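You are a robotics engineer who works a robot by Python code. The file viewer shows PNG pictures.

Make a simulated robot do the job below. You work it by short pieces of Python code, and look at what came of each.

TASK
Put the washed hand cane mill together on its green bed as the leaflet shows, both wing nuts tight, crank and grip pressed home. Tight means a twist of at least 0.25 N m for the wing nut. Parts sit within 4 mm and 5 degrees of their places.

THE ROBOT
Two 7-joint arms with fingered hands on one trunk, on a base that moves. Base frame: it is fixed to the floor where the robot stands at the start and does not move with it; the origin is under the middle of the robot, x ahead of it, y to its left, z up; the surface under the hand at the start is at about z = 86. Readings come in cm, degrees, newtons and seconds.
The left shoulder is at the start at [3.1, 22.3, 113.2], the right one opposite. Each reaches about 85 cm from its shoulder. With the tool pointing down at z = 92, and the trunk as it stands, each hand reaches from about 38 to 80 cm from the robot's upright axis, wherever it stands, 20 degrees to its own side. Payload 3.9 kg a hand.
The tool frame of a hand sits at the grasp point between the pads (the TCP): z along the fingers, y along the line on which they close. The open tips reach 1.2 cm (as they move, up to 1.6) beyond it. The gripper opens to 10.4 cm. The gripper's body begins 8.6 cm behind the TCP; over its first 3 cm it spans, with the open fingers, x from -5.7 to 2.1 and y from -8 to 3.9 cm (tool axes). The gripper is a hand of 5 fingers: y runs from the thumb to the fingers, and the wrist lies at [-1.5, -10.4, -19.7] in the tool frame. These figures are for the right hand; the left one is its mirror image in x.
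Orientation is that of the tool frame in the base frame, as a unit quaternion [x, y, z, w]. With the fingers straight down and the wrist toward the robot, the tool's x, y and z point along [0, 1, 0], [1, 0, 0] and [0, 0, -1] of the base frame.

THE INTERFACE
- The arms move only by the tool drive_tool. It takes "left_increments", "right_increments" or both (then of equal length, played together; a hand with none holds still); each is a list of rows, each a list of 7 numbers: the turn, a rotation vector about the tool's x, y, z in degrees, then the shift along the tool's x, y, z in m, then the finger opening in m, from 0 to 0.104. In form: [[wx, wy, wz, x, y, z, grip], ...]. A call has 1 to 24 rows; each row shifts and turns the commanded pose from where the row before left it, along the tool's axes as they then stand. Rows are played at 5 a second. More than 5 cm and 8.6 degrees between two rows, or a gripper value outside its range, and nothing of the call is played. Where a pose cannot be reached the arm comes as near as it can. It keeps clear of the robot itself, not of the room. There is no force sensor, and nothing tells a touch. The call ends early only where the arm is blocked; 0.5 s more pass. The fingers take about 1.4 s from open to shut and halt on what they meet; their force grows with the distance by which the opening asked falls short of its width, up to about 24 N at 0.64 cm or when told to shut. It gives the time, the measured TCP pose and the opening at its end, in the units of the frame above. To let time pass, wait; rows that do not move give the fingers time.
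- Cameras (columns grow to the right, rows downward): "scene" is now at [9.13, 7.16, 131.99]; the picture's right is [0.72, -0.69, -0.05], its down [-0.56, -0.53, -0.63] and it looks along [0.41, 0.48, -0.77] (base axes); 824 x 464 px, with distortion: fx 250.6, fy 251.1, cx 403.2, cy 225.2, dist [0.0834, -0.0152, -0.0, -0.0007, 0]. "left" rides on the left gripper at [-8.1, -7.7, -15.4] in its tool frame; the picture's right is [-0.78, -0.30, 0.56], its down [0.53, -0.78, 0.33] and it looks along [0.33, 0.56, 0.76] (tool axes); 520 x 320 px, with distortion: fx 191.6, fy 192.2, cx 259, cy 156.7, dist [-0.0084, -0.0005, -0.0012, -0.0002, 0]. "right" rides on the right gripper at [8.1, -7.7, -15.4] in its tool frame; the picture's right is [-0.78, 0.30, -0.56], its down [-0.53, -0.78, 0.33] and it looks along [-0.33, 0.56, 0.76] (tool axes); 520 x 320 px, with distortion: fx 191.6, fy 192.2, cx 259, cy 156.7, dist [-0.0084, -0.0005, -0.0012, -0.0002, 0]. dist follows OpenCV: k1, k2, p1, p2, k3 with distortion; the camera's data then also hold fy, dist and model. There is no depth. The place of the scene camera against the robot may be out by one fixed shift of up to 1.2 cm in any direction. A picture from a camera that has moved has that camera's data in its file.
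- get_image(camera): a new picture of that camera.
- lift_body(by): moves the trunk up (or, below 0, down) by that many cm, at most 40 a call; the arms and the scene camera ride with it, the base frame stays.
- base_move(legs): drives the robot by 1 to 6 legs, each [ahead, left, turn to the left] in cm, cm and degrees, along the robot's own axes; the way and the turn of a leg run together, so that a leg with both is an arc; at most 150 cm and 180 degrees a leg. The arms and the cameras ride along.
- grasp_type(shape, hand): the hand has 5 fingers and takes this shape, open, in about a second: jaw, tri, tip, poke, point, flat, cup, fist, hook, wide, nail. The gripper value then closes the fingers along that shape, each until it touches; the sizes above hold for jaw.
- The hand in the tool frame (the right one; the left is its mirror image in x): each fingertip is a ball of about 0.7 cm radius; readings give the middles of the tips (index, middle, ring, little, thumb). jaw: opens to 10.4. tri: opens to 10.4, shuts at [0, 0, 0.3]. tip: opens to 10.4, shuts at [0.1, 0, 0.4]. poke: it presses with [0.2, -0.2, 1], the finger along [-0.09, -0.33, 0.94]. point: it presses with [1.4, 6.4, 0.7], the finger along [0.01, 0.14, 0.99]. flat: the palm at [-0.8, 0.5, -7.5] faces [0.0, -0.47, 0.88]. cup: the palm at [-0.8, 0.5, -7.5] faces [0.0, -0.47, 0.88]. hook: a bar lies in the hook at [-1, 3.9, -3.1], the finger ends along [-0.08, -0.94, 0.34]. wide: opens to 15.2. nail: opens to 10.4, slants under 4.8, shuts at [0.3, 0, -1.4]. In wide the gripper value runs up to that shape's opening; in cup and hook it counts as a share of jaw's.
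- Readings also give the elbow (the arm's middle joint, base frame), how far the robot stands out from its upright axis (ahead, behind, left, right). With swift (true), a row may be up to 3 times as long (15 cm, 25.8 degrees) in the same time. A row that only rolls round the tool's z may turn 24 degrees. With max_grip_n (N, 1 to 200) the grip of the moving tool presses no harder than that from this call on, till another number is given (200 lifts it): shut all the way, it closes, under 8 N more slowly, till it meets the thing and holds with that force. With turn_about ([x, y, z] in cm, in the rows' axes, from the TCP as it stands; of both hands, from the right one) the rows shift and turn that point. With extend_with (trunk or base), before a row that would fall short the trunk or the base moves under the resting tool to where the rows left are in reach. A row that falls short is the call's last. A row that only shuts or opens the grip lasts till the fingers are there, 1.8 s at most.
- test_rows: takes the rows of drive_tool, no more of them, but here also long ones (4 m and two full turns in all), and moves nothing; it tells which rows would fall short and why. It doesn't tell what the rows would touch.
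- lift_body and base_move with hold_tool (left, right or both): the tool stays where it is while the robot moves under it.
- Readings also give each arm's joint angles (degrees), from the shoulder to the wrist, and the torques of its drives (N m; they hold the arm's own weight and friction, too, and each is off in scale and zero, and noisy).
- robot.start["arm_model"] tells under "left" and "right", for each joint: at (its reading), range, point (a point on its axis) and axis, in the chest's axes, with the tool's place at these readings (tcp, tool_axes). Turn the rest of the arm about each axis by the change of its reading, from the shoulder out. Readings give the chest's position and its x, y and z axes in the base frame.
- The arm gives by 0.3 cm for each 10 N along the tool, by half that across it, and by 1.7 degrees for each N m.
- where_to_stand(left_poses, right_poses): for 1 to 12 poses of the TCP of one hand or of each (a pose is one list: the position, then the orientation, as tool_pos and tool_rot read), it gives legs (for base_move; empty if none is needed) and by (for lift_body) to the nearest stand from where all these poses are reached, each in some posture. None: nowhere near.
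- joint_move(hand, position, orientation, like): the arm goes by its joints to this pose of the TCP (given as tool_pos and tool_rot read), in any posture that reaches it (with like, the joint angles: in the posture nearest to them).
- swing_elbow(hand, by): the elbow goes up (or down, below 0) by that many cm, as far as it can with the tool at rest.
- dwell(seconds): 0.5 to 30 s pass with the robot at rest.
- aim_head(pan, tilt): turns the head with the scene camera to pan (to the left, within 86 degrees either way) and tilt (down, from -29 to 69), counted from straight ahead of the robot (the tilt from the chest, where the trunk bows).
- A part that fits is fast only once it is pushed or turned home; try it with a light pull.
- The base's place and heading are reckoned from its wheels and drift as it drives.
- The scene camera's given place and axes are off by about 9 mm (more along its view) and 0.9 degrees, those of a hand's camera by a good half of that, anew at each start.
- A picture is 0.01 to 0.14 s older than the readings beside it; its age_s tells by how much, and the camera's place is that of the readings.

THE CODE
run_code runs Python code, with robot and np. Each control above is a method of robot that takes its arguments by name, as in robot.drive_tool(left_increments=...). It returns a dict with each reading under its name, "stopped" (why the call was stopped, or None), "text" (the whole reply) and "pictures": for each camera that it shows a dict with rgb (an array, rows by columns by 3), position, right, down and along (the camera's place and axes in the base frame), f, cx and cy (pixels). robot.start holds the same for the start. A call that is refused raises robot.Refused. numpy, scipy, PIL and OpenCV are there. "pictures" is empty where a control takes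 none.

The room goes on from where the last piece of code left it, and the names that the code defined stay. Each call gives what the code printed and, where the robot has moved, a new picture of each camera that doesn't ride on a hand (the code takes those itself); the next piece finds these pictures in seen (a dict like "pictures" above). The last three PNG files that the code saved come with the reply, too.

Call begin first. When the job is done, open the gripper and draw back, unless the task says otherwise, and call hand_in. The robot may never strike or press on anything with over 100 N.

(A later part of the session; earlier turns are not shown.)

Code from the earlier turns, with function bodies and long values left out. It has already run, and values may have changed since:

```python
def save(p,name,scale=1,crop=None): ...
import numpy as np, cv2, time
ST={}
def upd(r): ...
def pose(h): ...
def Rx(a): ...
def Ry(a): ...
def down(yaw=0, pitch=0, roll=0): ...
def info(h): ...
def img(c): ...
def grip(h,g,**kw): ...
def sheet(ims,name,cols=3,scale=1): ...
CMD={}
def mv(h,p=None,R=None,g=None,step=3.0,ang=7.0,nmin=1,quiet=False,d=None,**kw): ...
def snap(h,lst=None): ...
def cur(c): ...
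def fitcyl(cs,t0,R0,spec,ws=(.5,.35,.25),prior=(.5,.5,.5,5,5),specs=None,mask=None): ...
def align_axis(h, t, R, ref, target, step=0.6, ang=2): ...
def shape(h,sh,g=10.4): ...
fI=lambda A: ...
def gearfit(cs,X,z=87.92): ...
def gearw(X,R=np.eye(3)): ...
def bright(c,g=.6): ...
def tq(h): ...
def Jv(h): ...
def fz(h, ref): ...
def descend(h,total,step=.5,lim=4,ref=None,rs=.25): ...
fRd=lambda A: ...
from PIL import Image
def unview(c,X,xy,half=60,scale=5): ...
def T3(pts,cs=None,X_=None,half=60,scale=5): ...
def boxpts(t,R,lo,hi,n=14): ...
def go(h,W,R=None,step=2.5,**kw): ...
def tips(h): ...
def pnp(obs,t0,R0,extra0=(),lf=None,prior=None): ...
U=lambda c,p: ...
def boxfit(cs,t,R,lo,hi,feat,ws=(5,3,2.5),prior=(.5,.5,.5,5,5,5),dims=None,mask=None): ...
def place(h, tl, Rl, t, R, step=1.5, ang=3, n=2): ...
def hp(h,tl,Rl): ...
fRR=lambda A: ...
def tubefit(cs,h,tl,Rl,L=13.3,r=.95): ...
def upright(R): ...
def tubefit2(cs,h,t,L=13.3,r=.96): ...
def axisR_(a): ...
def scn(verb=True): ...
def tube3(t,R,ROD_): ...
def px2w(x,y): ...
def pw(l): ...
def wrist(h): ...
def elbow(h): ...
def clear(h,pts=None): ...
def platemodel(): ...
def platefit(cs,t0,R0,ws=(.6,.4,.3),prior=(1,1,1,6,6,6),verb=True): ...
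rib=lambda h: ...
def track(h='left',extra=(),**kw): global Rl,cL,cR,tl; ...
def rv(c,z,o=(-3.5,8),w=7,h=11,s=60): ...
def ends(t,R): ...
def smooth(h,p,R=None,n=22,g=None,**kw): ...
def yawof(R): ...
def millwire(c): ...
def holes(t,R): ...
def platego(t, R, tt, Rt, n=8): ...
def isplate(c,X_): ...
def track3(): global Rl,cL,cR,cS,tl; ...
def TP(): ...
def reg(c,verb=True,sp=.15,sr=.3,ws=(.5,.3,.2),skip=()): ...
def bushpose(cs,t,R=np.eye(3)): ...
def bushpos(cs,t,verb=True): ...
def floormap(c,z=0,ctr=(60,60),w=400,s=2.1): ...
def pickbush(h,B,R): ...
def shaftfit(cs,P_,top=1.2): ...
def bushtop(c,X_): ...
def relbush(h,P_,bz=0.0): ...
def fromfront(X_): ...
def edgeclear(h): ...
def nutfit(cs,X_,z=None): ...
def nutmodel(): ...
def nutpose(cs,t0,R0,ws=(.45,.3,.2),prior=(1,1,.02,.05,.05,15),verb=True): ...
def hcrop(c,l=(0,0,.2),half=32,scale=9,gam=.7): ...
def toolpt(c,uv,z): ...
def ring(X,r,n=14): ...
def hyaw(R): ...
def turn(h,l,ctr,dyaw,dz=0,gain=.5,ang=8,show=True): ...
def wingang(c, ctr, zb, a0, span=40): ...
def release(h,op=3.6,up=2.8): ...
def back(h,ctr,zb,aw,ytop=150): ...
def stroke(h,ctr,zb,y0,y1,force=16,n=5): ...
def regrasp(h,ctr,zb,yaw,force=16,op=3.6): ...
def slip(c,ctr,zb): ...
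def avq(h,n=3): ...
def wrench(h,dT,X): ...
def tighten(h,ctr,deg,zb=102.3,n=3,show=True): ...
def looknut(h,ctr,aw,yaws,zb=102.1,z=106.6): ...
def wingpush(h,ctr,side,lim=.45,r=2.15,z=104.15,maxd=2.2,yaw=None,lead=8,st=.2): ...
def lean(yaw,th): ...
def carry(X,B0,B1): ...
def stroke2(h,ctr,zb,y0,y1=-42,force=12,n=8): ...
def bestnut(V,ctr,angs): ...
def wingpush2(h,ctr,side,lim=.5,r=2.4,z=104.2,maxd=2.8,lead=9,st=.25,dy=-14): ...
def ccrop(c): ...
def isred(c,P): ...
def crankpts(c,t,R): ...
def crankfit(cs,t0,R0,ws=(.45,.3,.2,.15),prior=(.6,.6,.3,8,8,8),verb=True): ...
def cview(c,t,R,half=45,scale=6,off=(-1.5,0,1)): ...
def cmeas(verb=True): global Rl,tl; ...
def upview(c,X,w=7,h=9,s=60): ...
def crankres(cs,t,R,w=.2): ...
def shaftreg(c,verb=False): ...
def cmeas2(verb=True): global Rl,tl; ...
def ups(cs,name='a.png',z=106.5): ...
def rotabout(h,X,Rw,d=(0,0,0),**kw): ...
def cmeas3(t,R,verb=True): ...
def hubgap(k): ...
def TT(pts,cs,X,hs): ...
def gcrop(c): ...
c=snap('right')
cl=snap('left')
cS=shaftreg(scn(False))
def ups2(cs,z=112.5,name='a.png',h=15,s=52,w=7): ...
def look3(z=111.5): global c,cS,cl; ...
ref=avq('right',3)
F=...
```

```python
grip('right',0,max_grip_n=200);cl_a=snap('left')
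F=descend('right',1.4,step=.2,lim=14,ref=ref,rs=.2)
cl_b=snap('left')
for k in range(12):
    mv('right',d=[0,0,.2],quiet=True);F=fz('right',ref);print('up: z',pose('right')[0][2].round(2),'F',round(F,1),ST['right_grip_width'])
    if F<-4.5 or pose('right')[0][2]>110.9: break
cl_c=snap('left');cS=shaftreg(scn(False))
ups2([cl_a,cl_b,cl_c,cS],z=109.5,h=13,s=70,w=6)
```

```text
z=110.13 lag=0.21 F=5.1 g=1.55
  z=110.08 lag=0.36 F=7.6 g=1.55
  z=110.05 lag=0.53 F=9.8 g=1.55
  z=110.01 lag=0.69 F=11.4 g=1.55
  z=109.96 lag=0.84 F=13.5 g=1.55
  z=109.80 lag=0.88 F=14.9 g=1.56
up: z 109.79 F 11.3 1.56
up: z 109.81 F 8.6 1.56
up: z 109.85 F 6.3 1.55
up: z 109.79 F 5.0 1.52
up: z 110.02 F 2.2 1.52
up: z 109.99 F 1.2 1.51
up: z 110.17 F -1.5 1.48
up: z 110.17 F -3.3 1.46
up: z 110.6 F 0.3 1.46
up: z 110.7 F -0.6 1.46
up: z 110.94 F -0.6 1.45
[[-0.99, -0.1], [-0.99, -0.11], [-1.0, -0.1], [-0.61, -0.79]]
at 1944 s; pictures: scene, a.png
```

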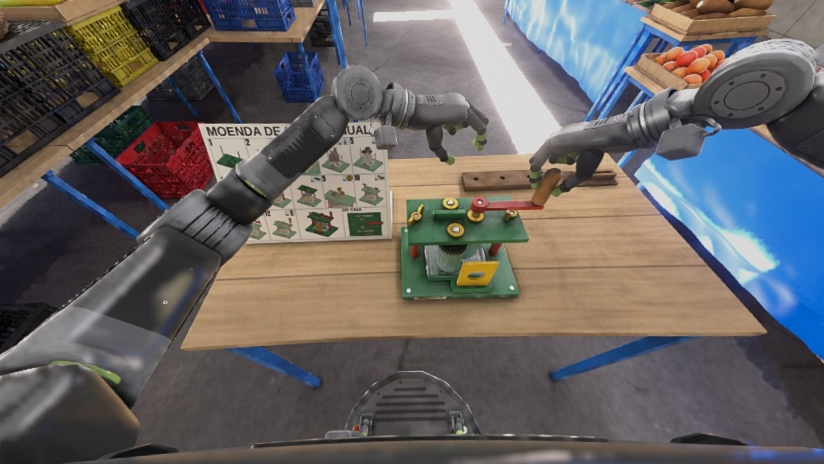

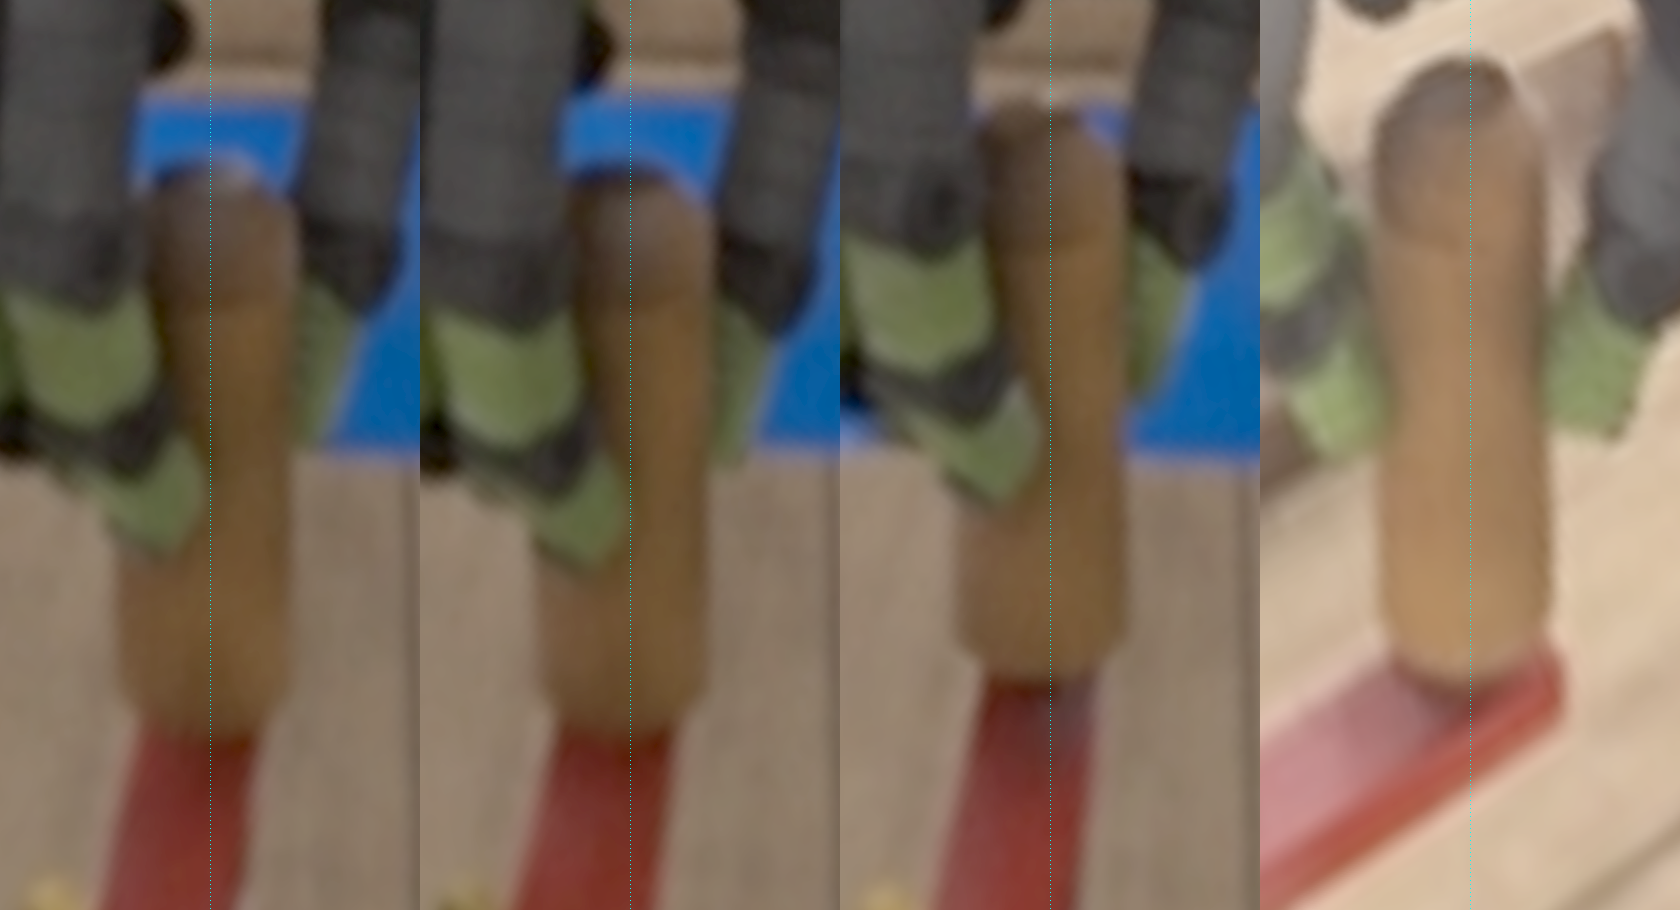

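```python
mv('right',d=[0,0,-.55],step=.2,quiet=True)
q0=avq('right',2);p0=pose('right')[0]
for k in range(3):
    mv('right',d=[.13,0,0],quiet=True);print((pose('right')[0]-p0).round(2),wrench('right',avq('right',2)-q0,p0)[:3].round(1))
cl_a=snap('left')
F=descend('right',2.2,step=.2,lim=18,ref=ref,rs=.2)
cl_b=snap('left');cS=shaftreg(scn(False))
ups2([cl_c,cl_a,cl_b,cS],z=109.5,h=13,s=70,w=6)
```

```text
[ 0.11 -0.08 -0.05] [1.8 0.7 1. ]
[ 0.22  0.   -0.12] [-0.6 -0.1  0.8]
[ 0.31 -0.19  0.08] [2.  0.4 2.3]
  z=110.27 lag=-0.05 F=0.4 g=1.47
  z=110.13 lag=0.01 F=0.9 g=1.49
  z=110.09 lag=0.17 F=3.6 g=1.53
  z=109.95 lag=0.23 F=4.3 g=1.51
  z=109.91 lag=0.39 F=7.2 g=1.52
  z=109.93 lag=0.61 F=8.9 g=1.56
  z=109.70 lag=0.58 F=11.1 g=1.59
  z=109.67 lag=0.75 F=11.6 g=1.65
  z=109.72 lag=1.00 F=13.9 g=1.56
  z=109.53 lag=1.01 F=16.3 g=1.56
  z=109.34 lag=1.02 F=16.1 g=1.56
[[-1.0, -0.1], [-1.0, -0.1], [-0.99, -0.1], [-0.61, -0.79]]
at 1955 s; pictures: scene, a.png
```

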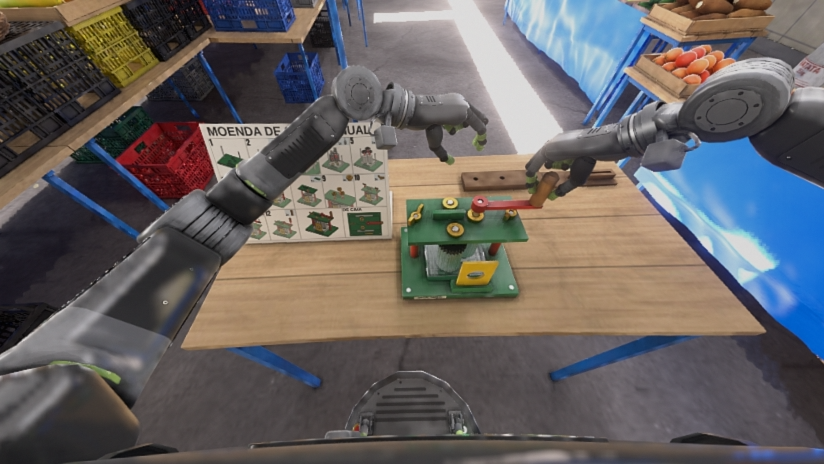

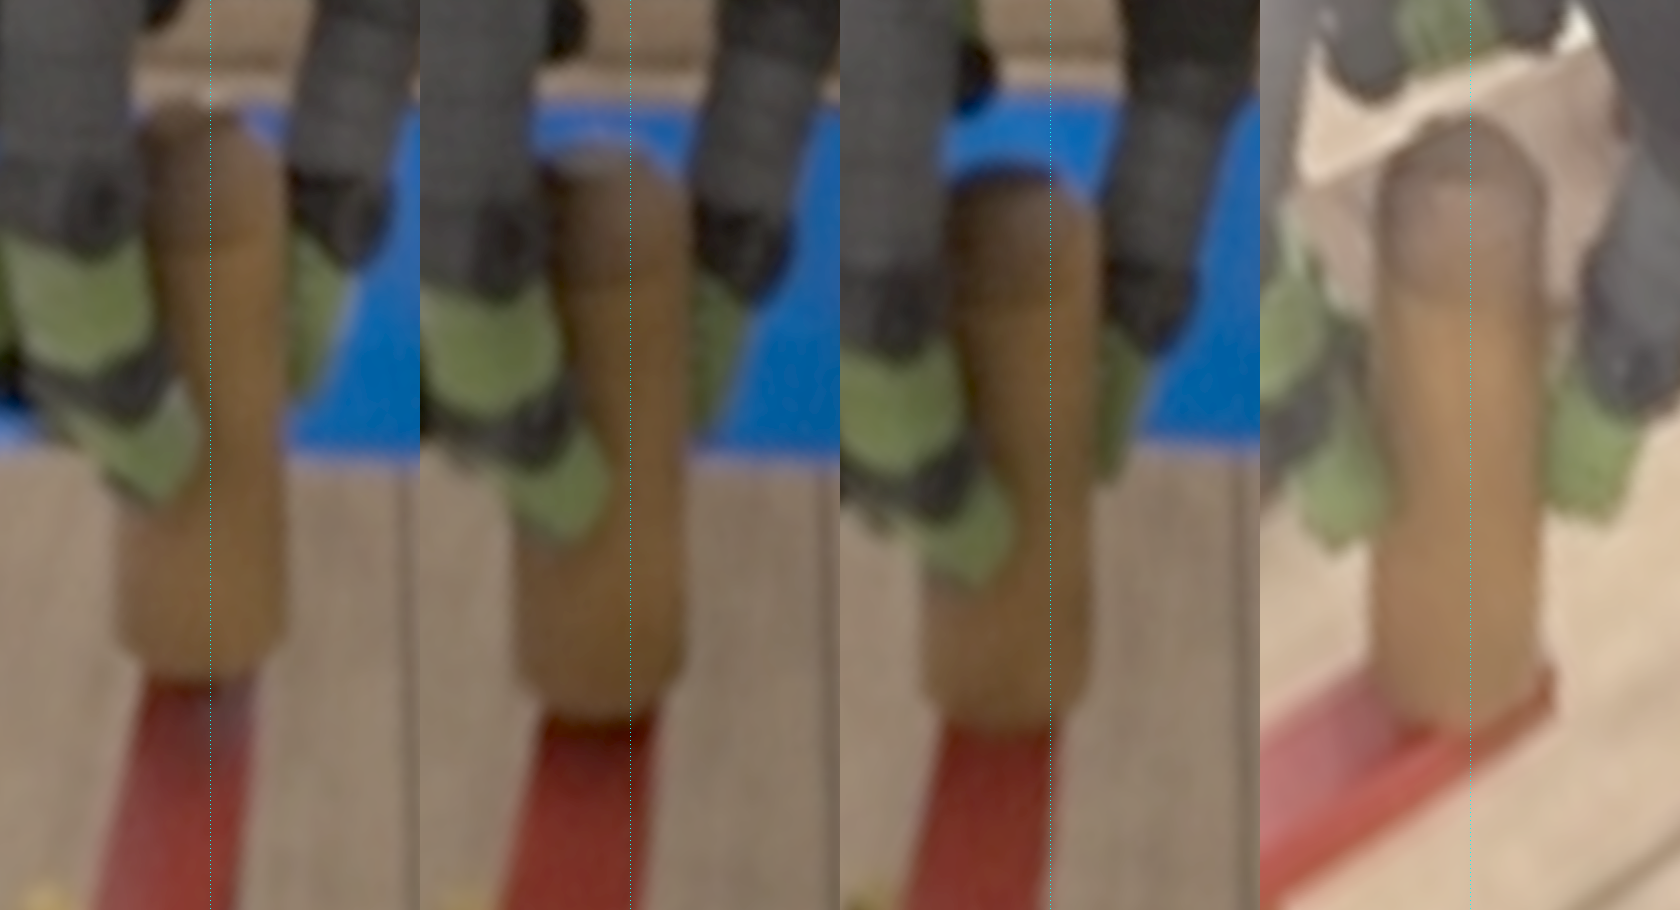

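```python
mv('right',d=[0,0,.7],step=.25,quiet=True)
for k in range(10):
    mv('right',d=[0,0,.1],quiet=True);q=avq('right',2);F=float(-((q-ref)*np.array([1,1,1,1,2,2,2.])**2)@Jv('right')[:,2]/np.sum((Jv('right')[:,2]*[1,1,1,1,2,2,2.])**2))
    print('up: z',pose('right')[0][2].round(2),'cmd',CMD['right'][0][2].round(2),'F',round(F,1))
    if F<-2.0 or pose('right')[0][2]>110.2: break
cl_c=snap('left');cS=shaftreg(scn(False))
ups2([cl_b,cl_c,cS],z=109.5,h=13,s=70,w=6)
```

```text
up: z 109.6 cmd 108.95 F 6.3
up: z 109.62 cmd 109.05 F 4.9
up: z 109.5 cmd 109.15 F 4.0
up: z 109.53 cmd 109.25 F 2.6
up: z 109.6 cmd 109.35 F 2.9
up: z 109.54 cmd 109.45 F 1.7
up: z 109.58 cmd 109.55 F 1.5
up: z 109.62 cmd 109.65 F -0.4
up: z 109.69 cmd 109.75 F -2.2
[[-0.99, -0.1], [-0.99, -0.1], [-0.61, -0.79]]
at 1964 s; pictures: scene, a.png
```

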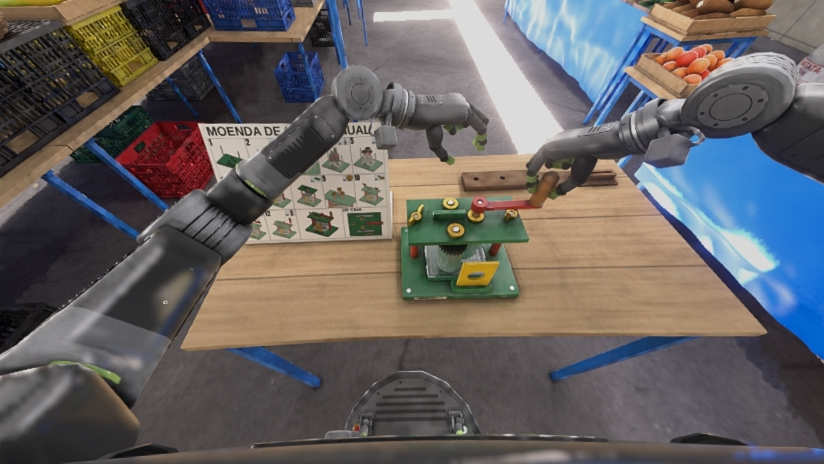

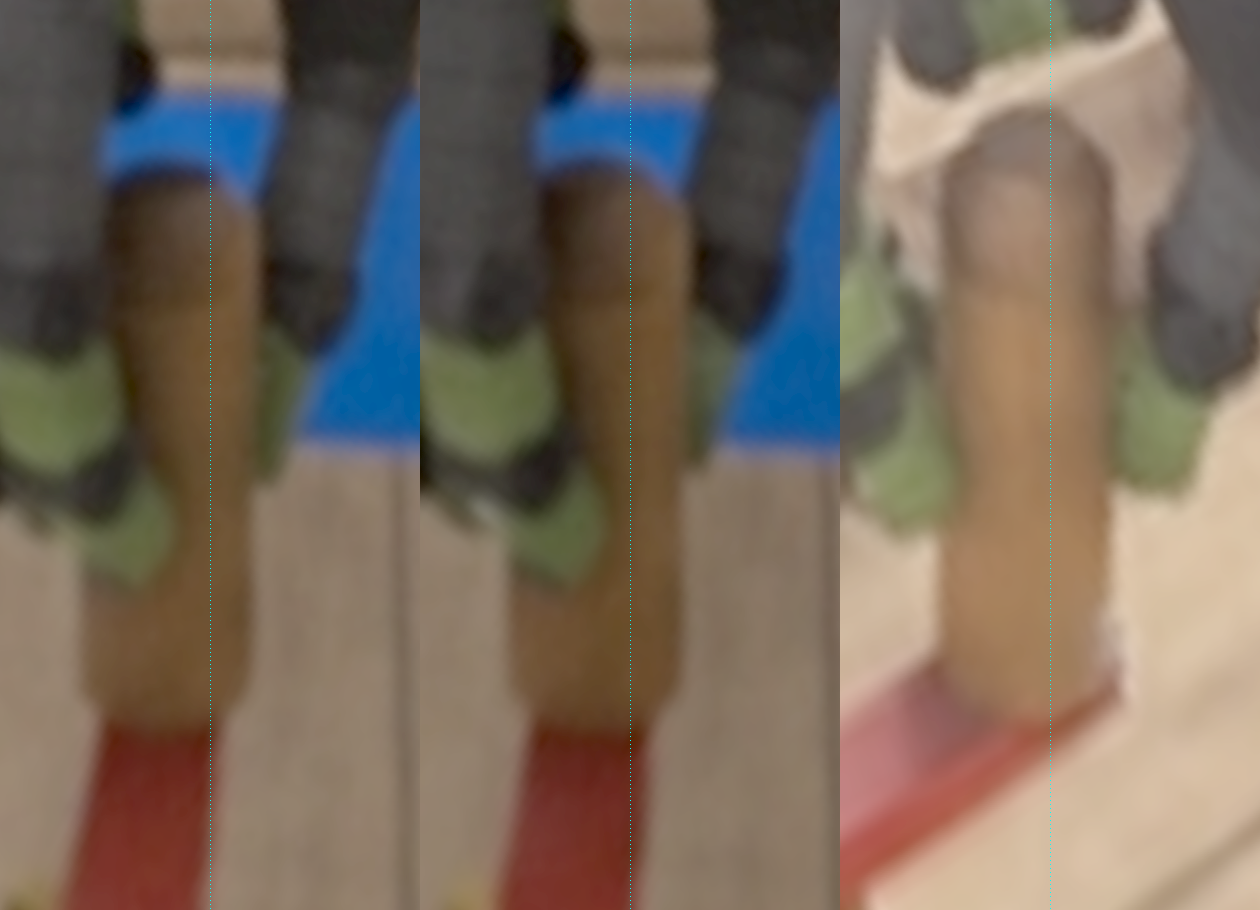

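```python
mv('right',d=[-.06,0,-.6],step=.25,quiet=True)
F=descend('right',1.0,step=.2,lim=14,ref=ref,rs=.2)
for k in range(6):
    mv('right',d=[0,0,.2],quiet=True);F=fz('right',ref)
    if F<5: break
print(F)
grip('right',3.2);grip('right',5.0)
mv('right',d=[0,0,7],step=1,quiet=True)
c=snap('right');cl=snap('left');cS=shaftreg(scn(False))
ups2([c,cl,cS],z=109.5,h=13,s=70,w=6);sheet([c,cl],'b.png',cols=2,scale=1.7)
```

```text
z=109.49 lag=0.15 F=6.7 g=1.48
  z=109.42 lag=0.28 F=8.9 g=1.51
  z=109.38 lag=0.44 F=10.7 g=1.51
  z=109.36 lag=0.62 F=13.0 g=1.5
  z=109.21 lag=0.67 F=14.7 g=1.52
3.5730197781554947
[[0.08, -1.0], [-0.99, -0.1], [-0.62, -0.78]]
at 1974 s; pictures: scene, a.png, b.png
```

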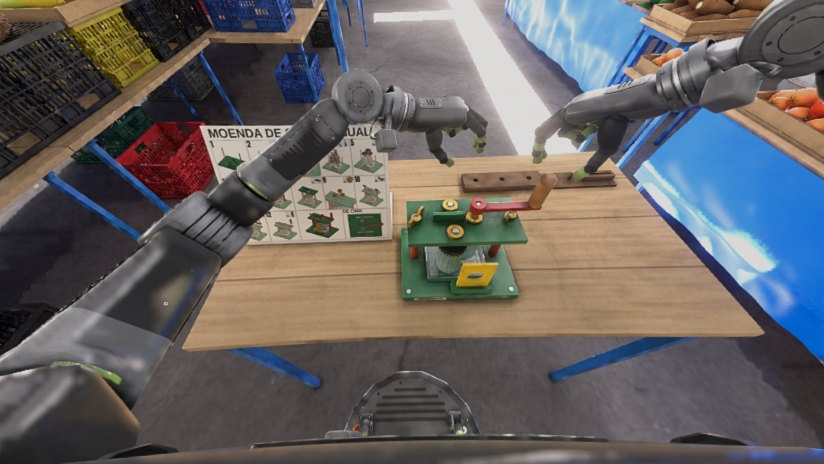

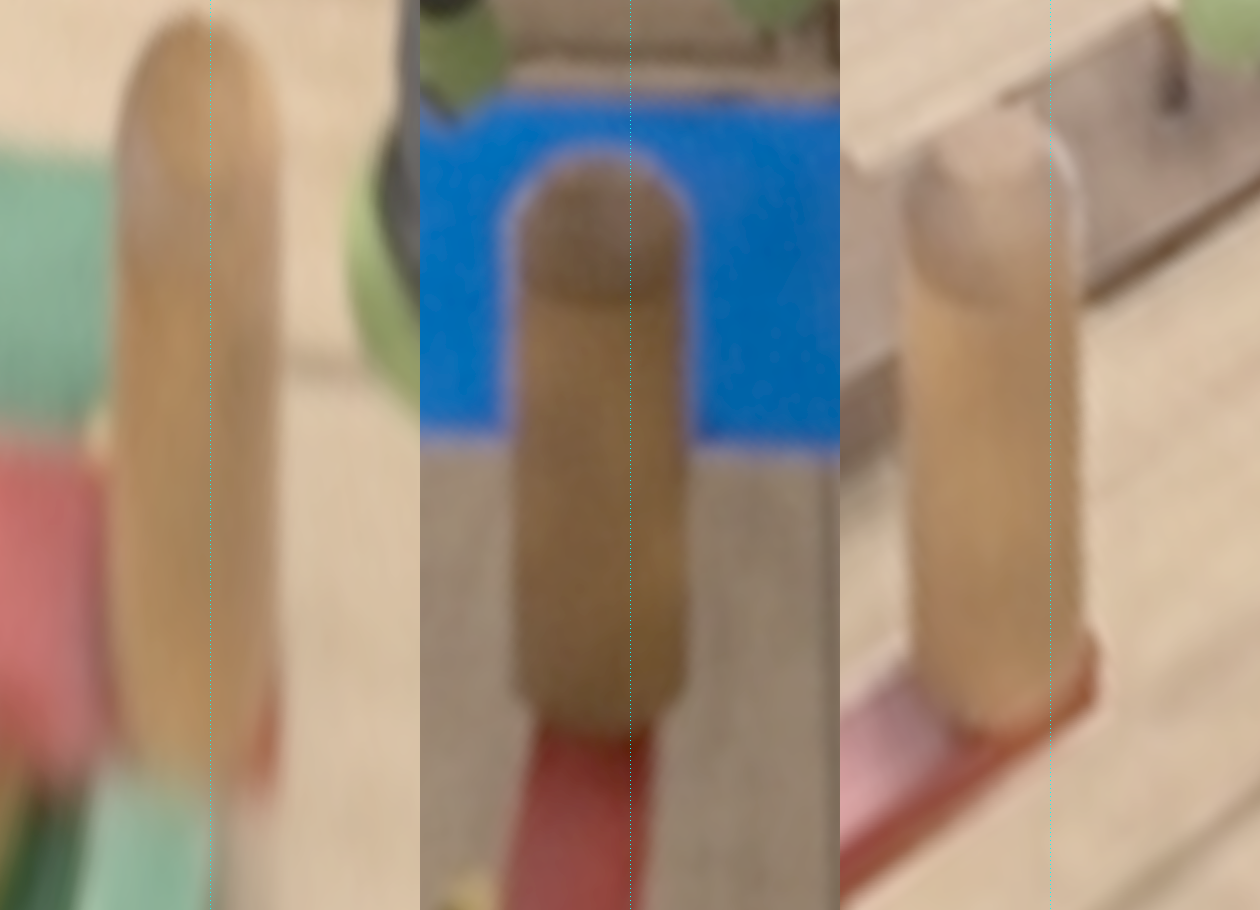

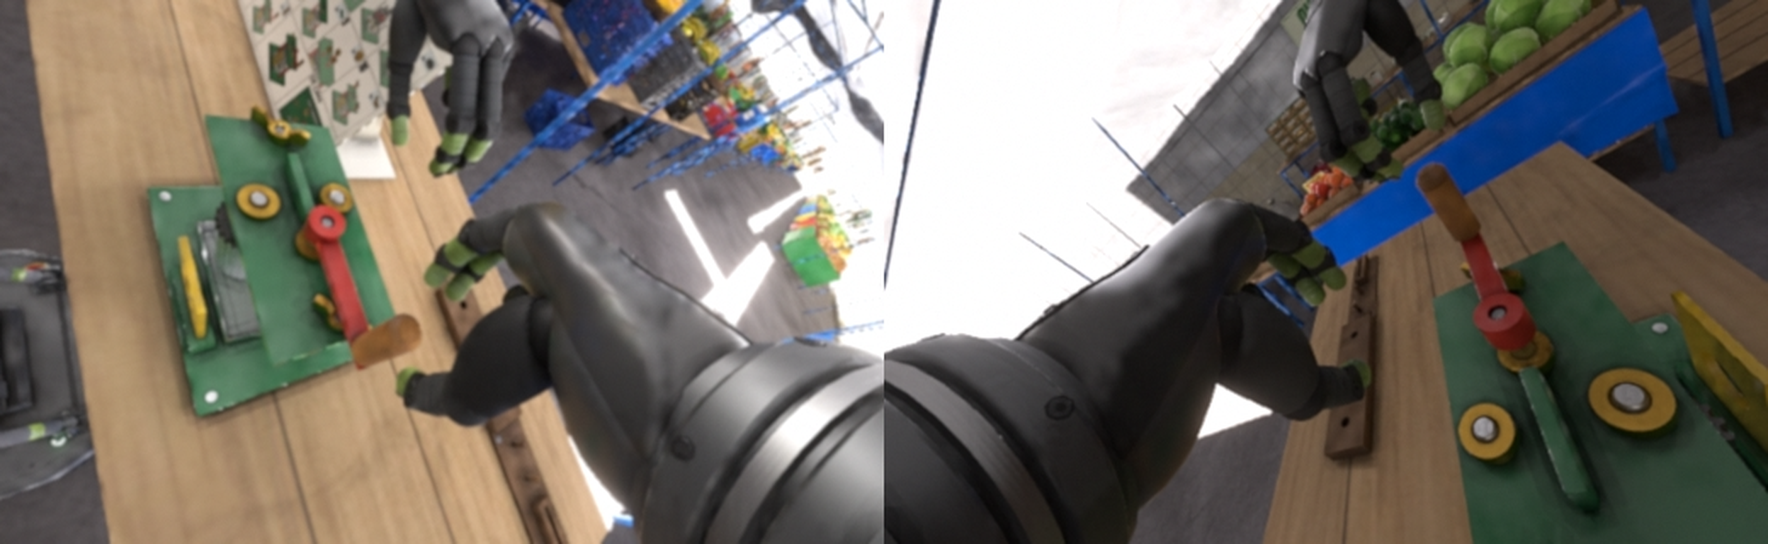

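```python
go('left',[(np.array([50,44,120.]),down(-75,30,0)),(np.array([42,62,118.]),down(-60,30,0))])
go('right',[(np.array([46,12,120.]),down(50,10,0)),(np.array([40,8,112.]),down(70,35,0))])
cR=snap('right');cL=snap('left');cS=img('scene')
save(np.array(Image.fromarray(cS['rgb']).crop((380,150,600,320)).resize((1320,1020),Image.LANCZOS)),'a.png')
sheet([cL,cR],'b.png',cols=2,scale=1.7)
save(np.array(Image.fromarray(cS['rgb']).crop((195,115,400,250)).resize((1435,945),Image.LANCZOS)),'c.png')
```

```text
3 every row is in reach
left p=[ 41.77  61.94 118.03] yaw,pitch,roll=[-59.9  30.1  -0.1] g=4.2 q=[39.0, 79.6, -28.3, 134.3, 106.9, -37.6, -15.8] elbow=[ 13. 100. 123.]
3 every row is in reach
right p=[ 39.96   7.6  112.12] yaw,pitch,roll=[70.  35.3 -0.1] g=4.92 q=[77.3, 99.6, -86.2, 98.4, 165.2, -69.1, -93.2] elbow=[  5.  -9. 127.]
at 1981 s; pictures: scene, a.png, b.png, c.png
```

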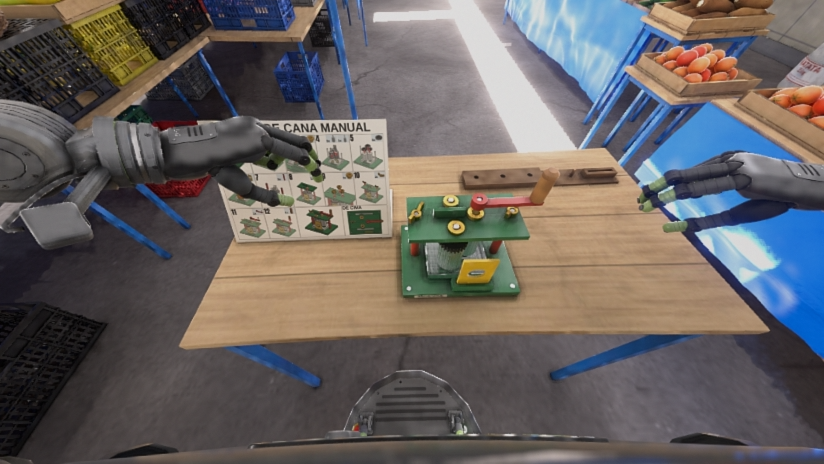

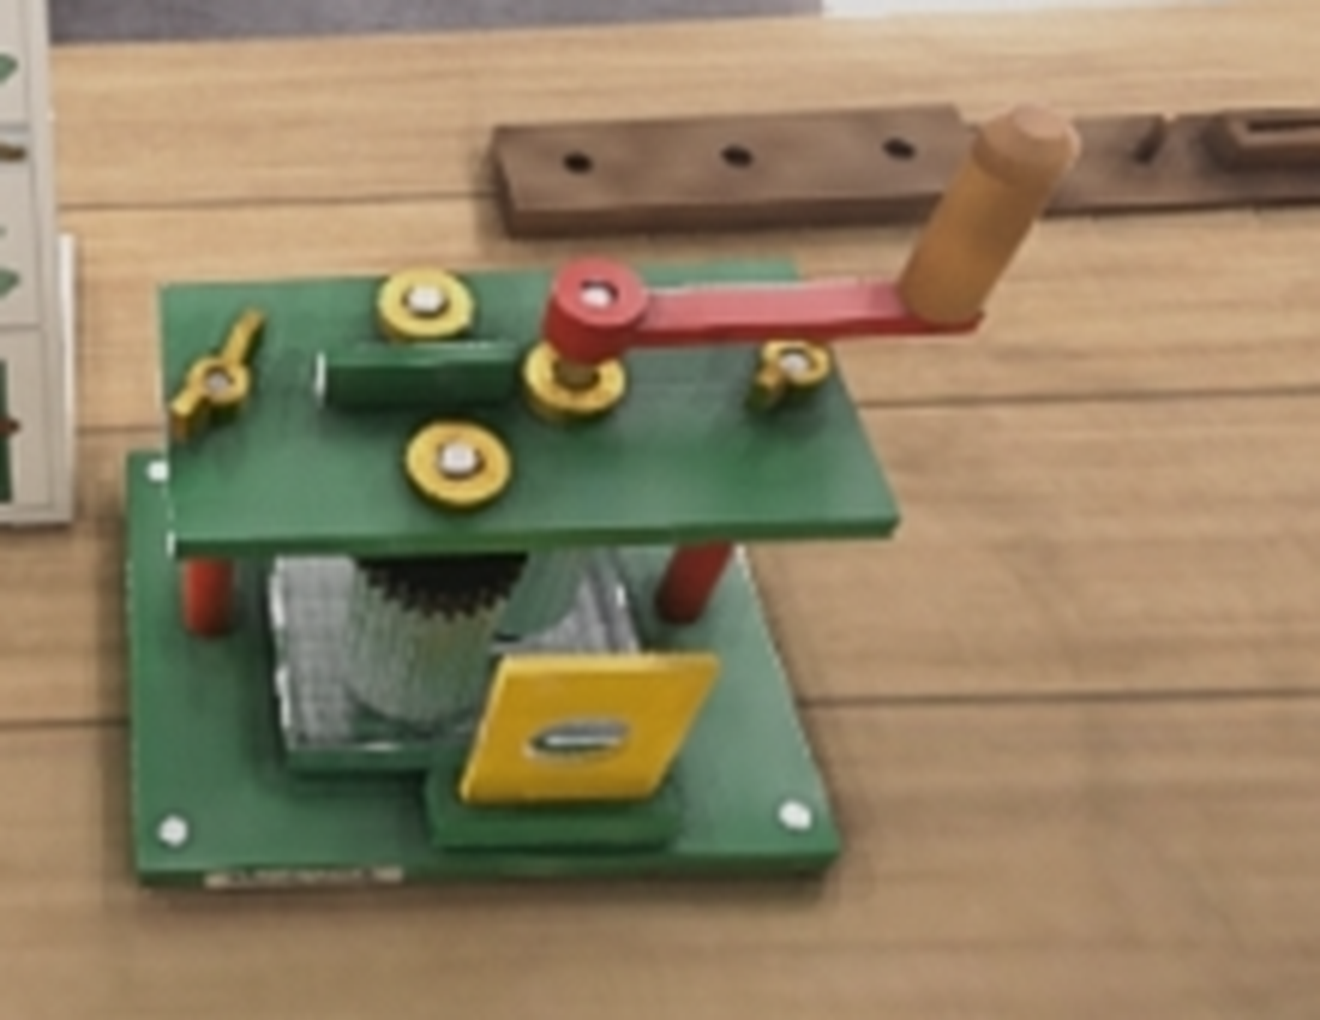

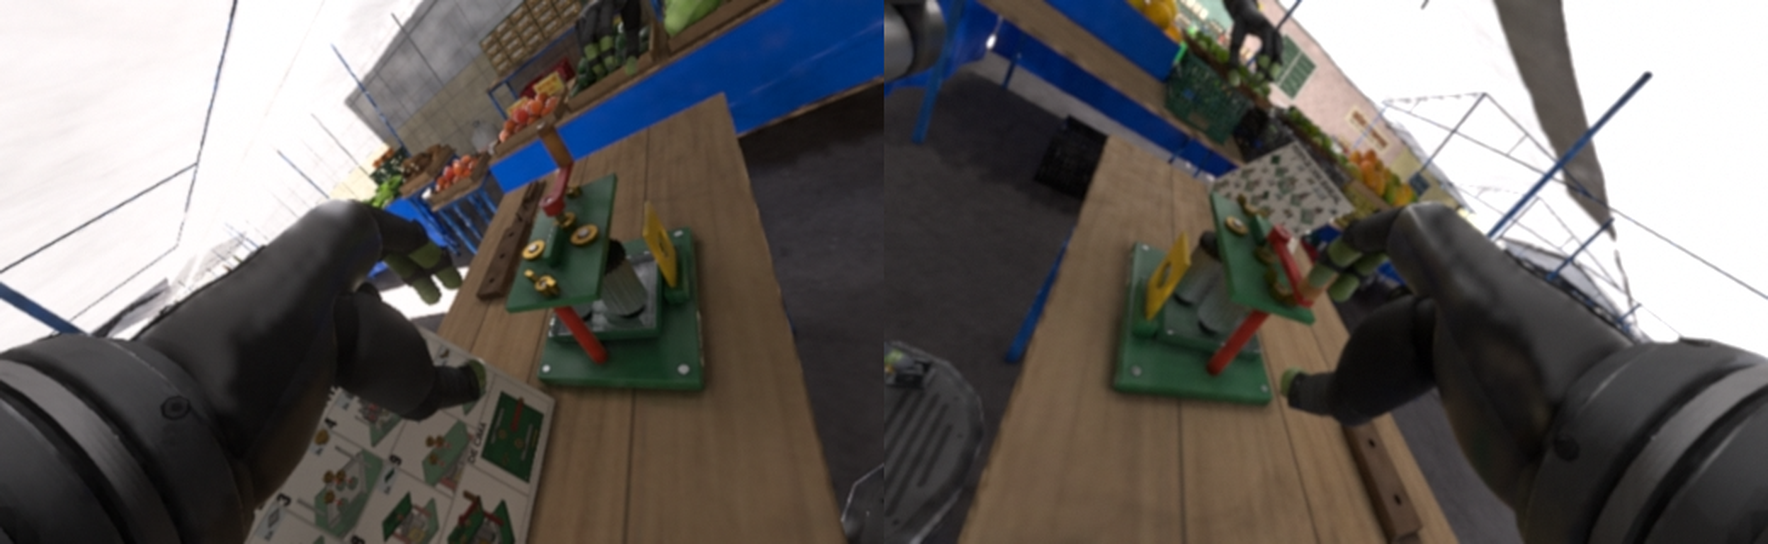

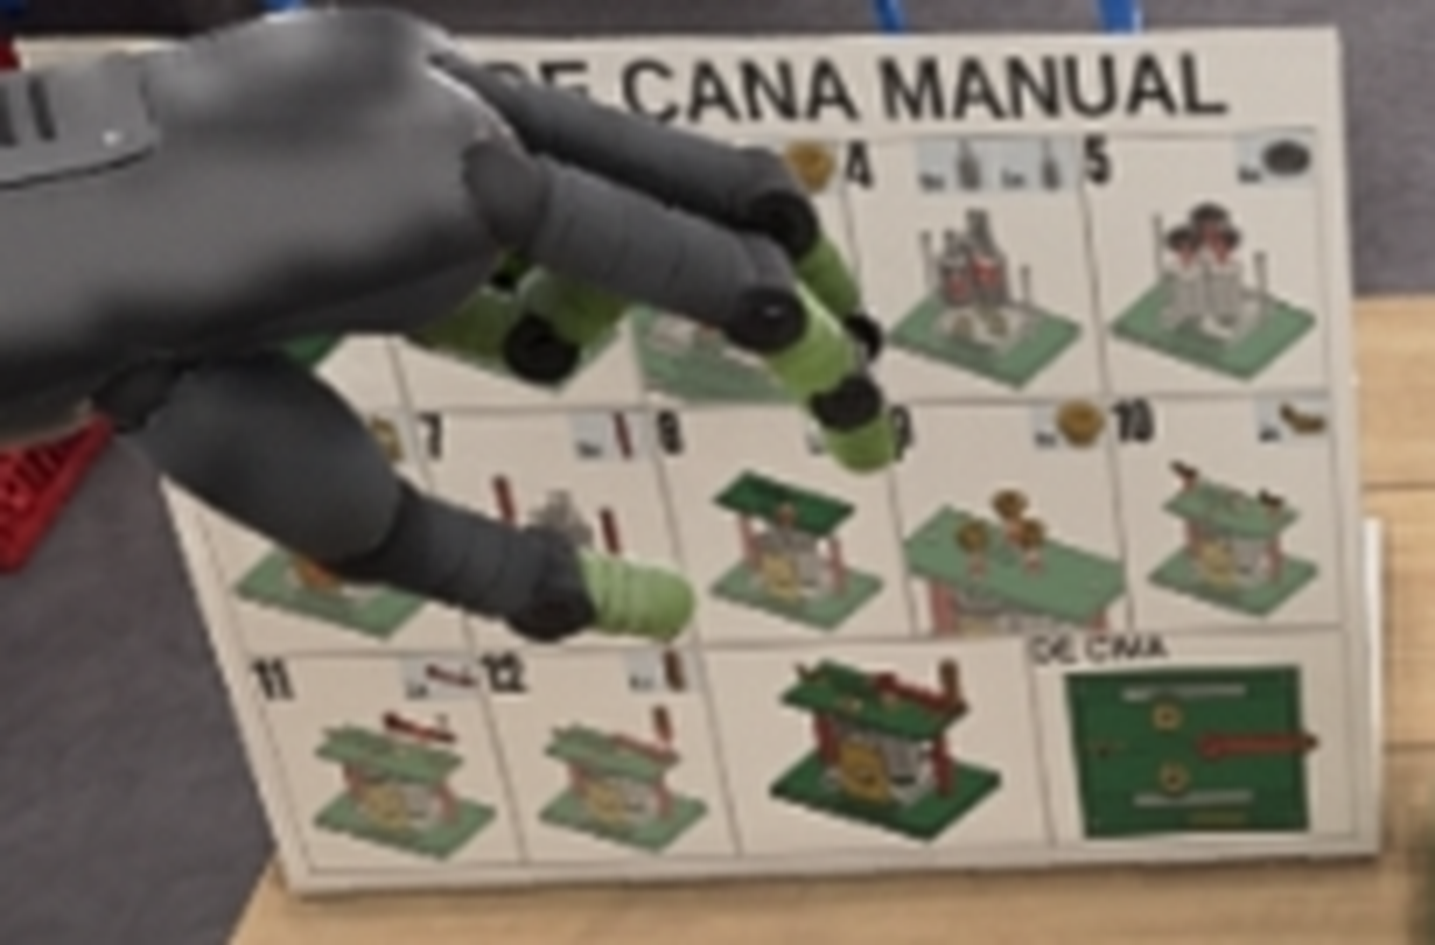

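```python
go('right',[(np.array([38,0,116.]),down(55,30,0))],g=10.4)
go('left',[(np.array([40,68,120.]),down(-55,30,0))],g=10.4)
grip('right',10.4);grip('left',10.4)
upd(robot.dwell(seconds=4))
cS=img('scene');print(info('right'),info('left'))
save(np.array(Image.fromarray(cS['rgb']).crop((380,150,600,320)).resize((1100,850),Image.LANCZOS)),'a.png')
```

```text
1 every row is in reach
right p=[ 37.98  -0.35 116.11] yaw,pitch,roll=[54.7 30.1 -0.2] g=9.62 q=[81.3, 109.3, -80.9, 96.2, 158.1, -69.2, -80.4] elbow=[ -1.  -8. 128.]
1 every row is in reach
left p=[ 39.8   67.95 120.07] yaw,pitch,roll=[-55.   30.    0.2] g=9.74 q=[40.8, 103.3, -33.5, 134.1, 142.3, -28.8, -43.7] elbow=[  5. 100. 132.]
right p=[ 37.96  -0.32 116.09] yaw,pitch,roll=[54.7 30.1 -0.2] g=9.62 q=[81.1, 109.3, -81.2, 96.2, 158.2, -68.9, -80.8] elbow=[ -1.  -8. 128.] left p=[ 39.88  67.79 119.99] yaw,pitch,roll=[-55.2  30.1   0.1] g=9.74 q=[40.2, 102.8, -32.9, 134.0, 141.4, -28.7, -43.0] elbow=[  5. 101. 132.]
at 1993 s; pictures: scene, a.png
```

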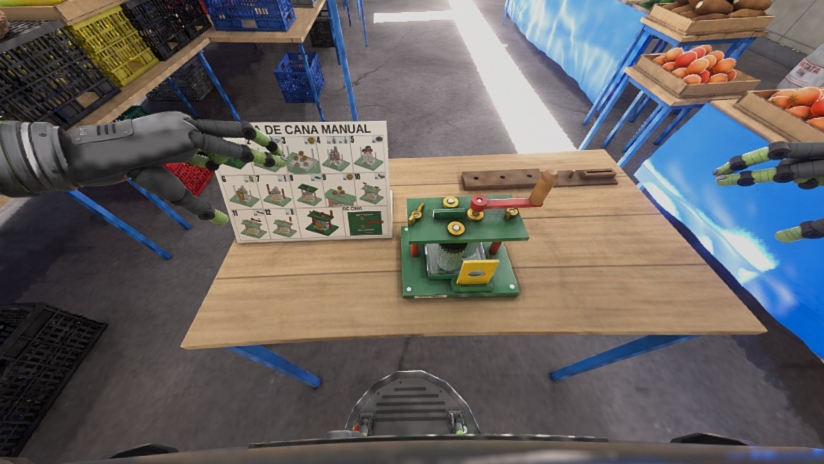

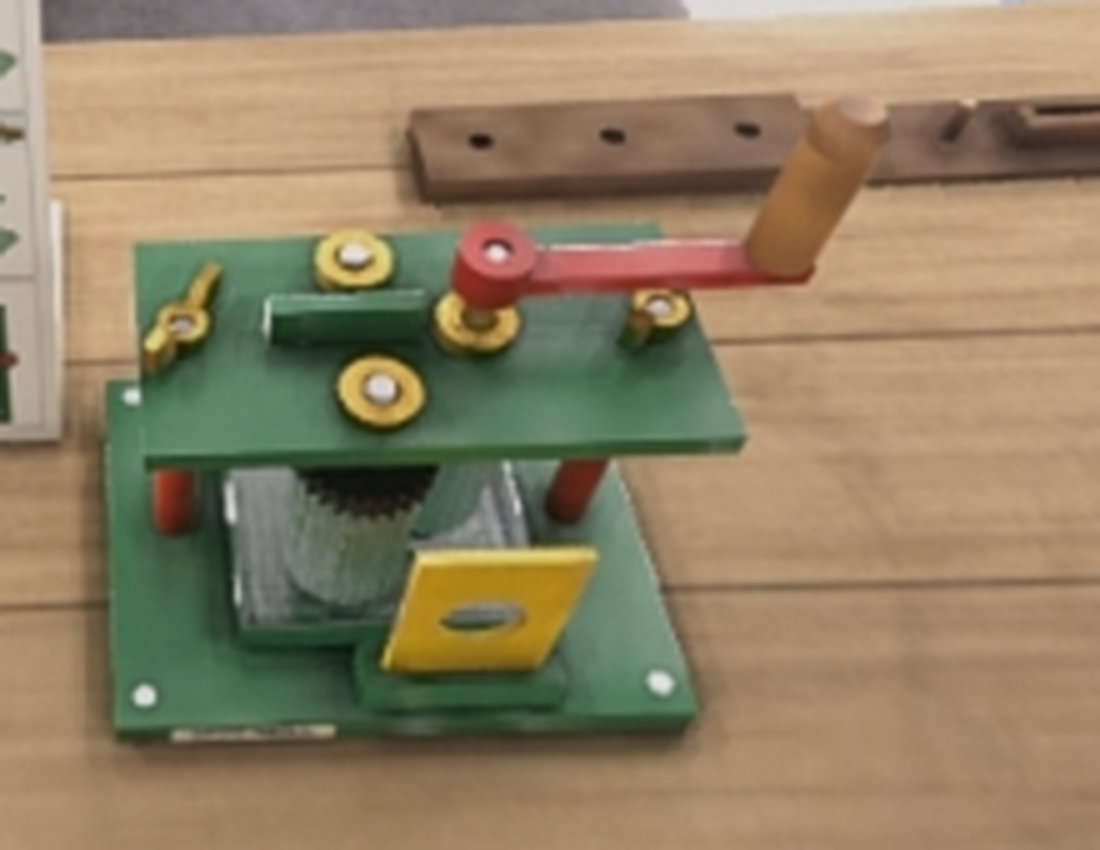

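Request:
hand_in()

```text
Handed in.
```

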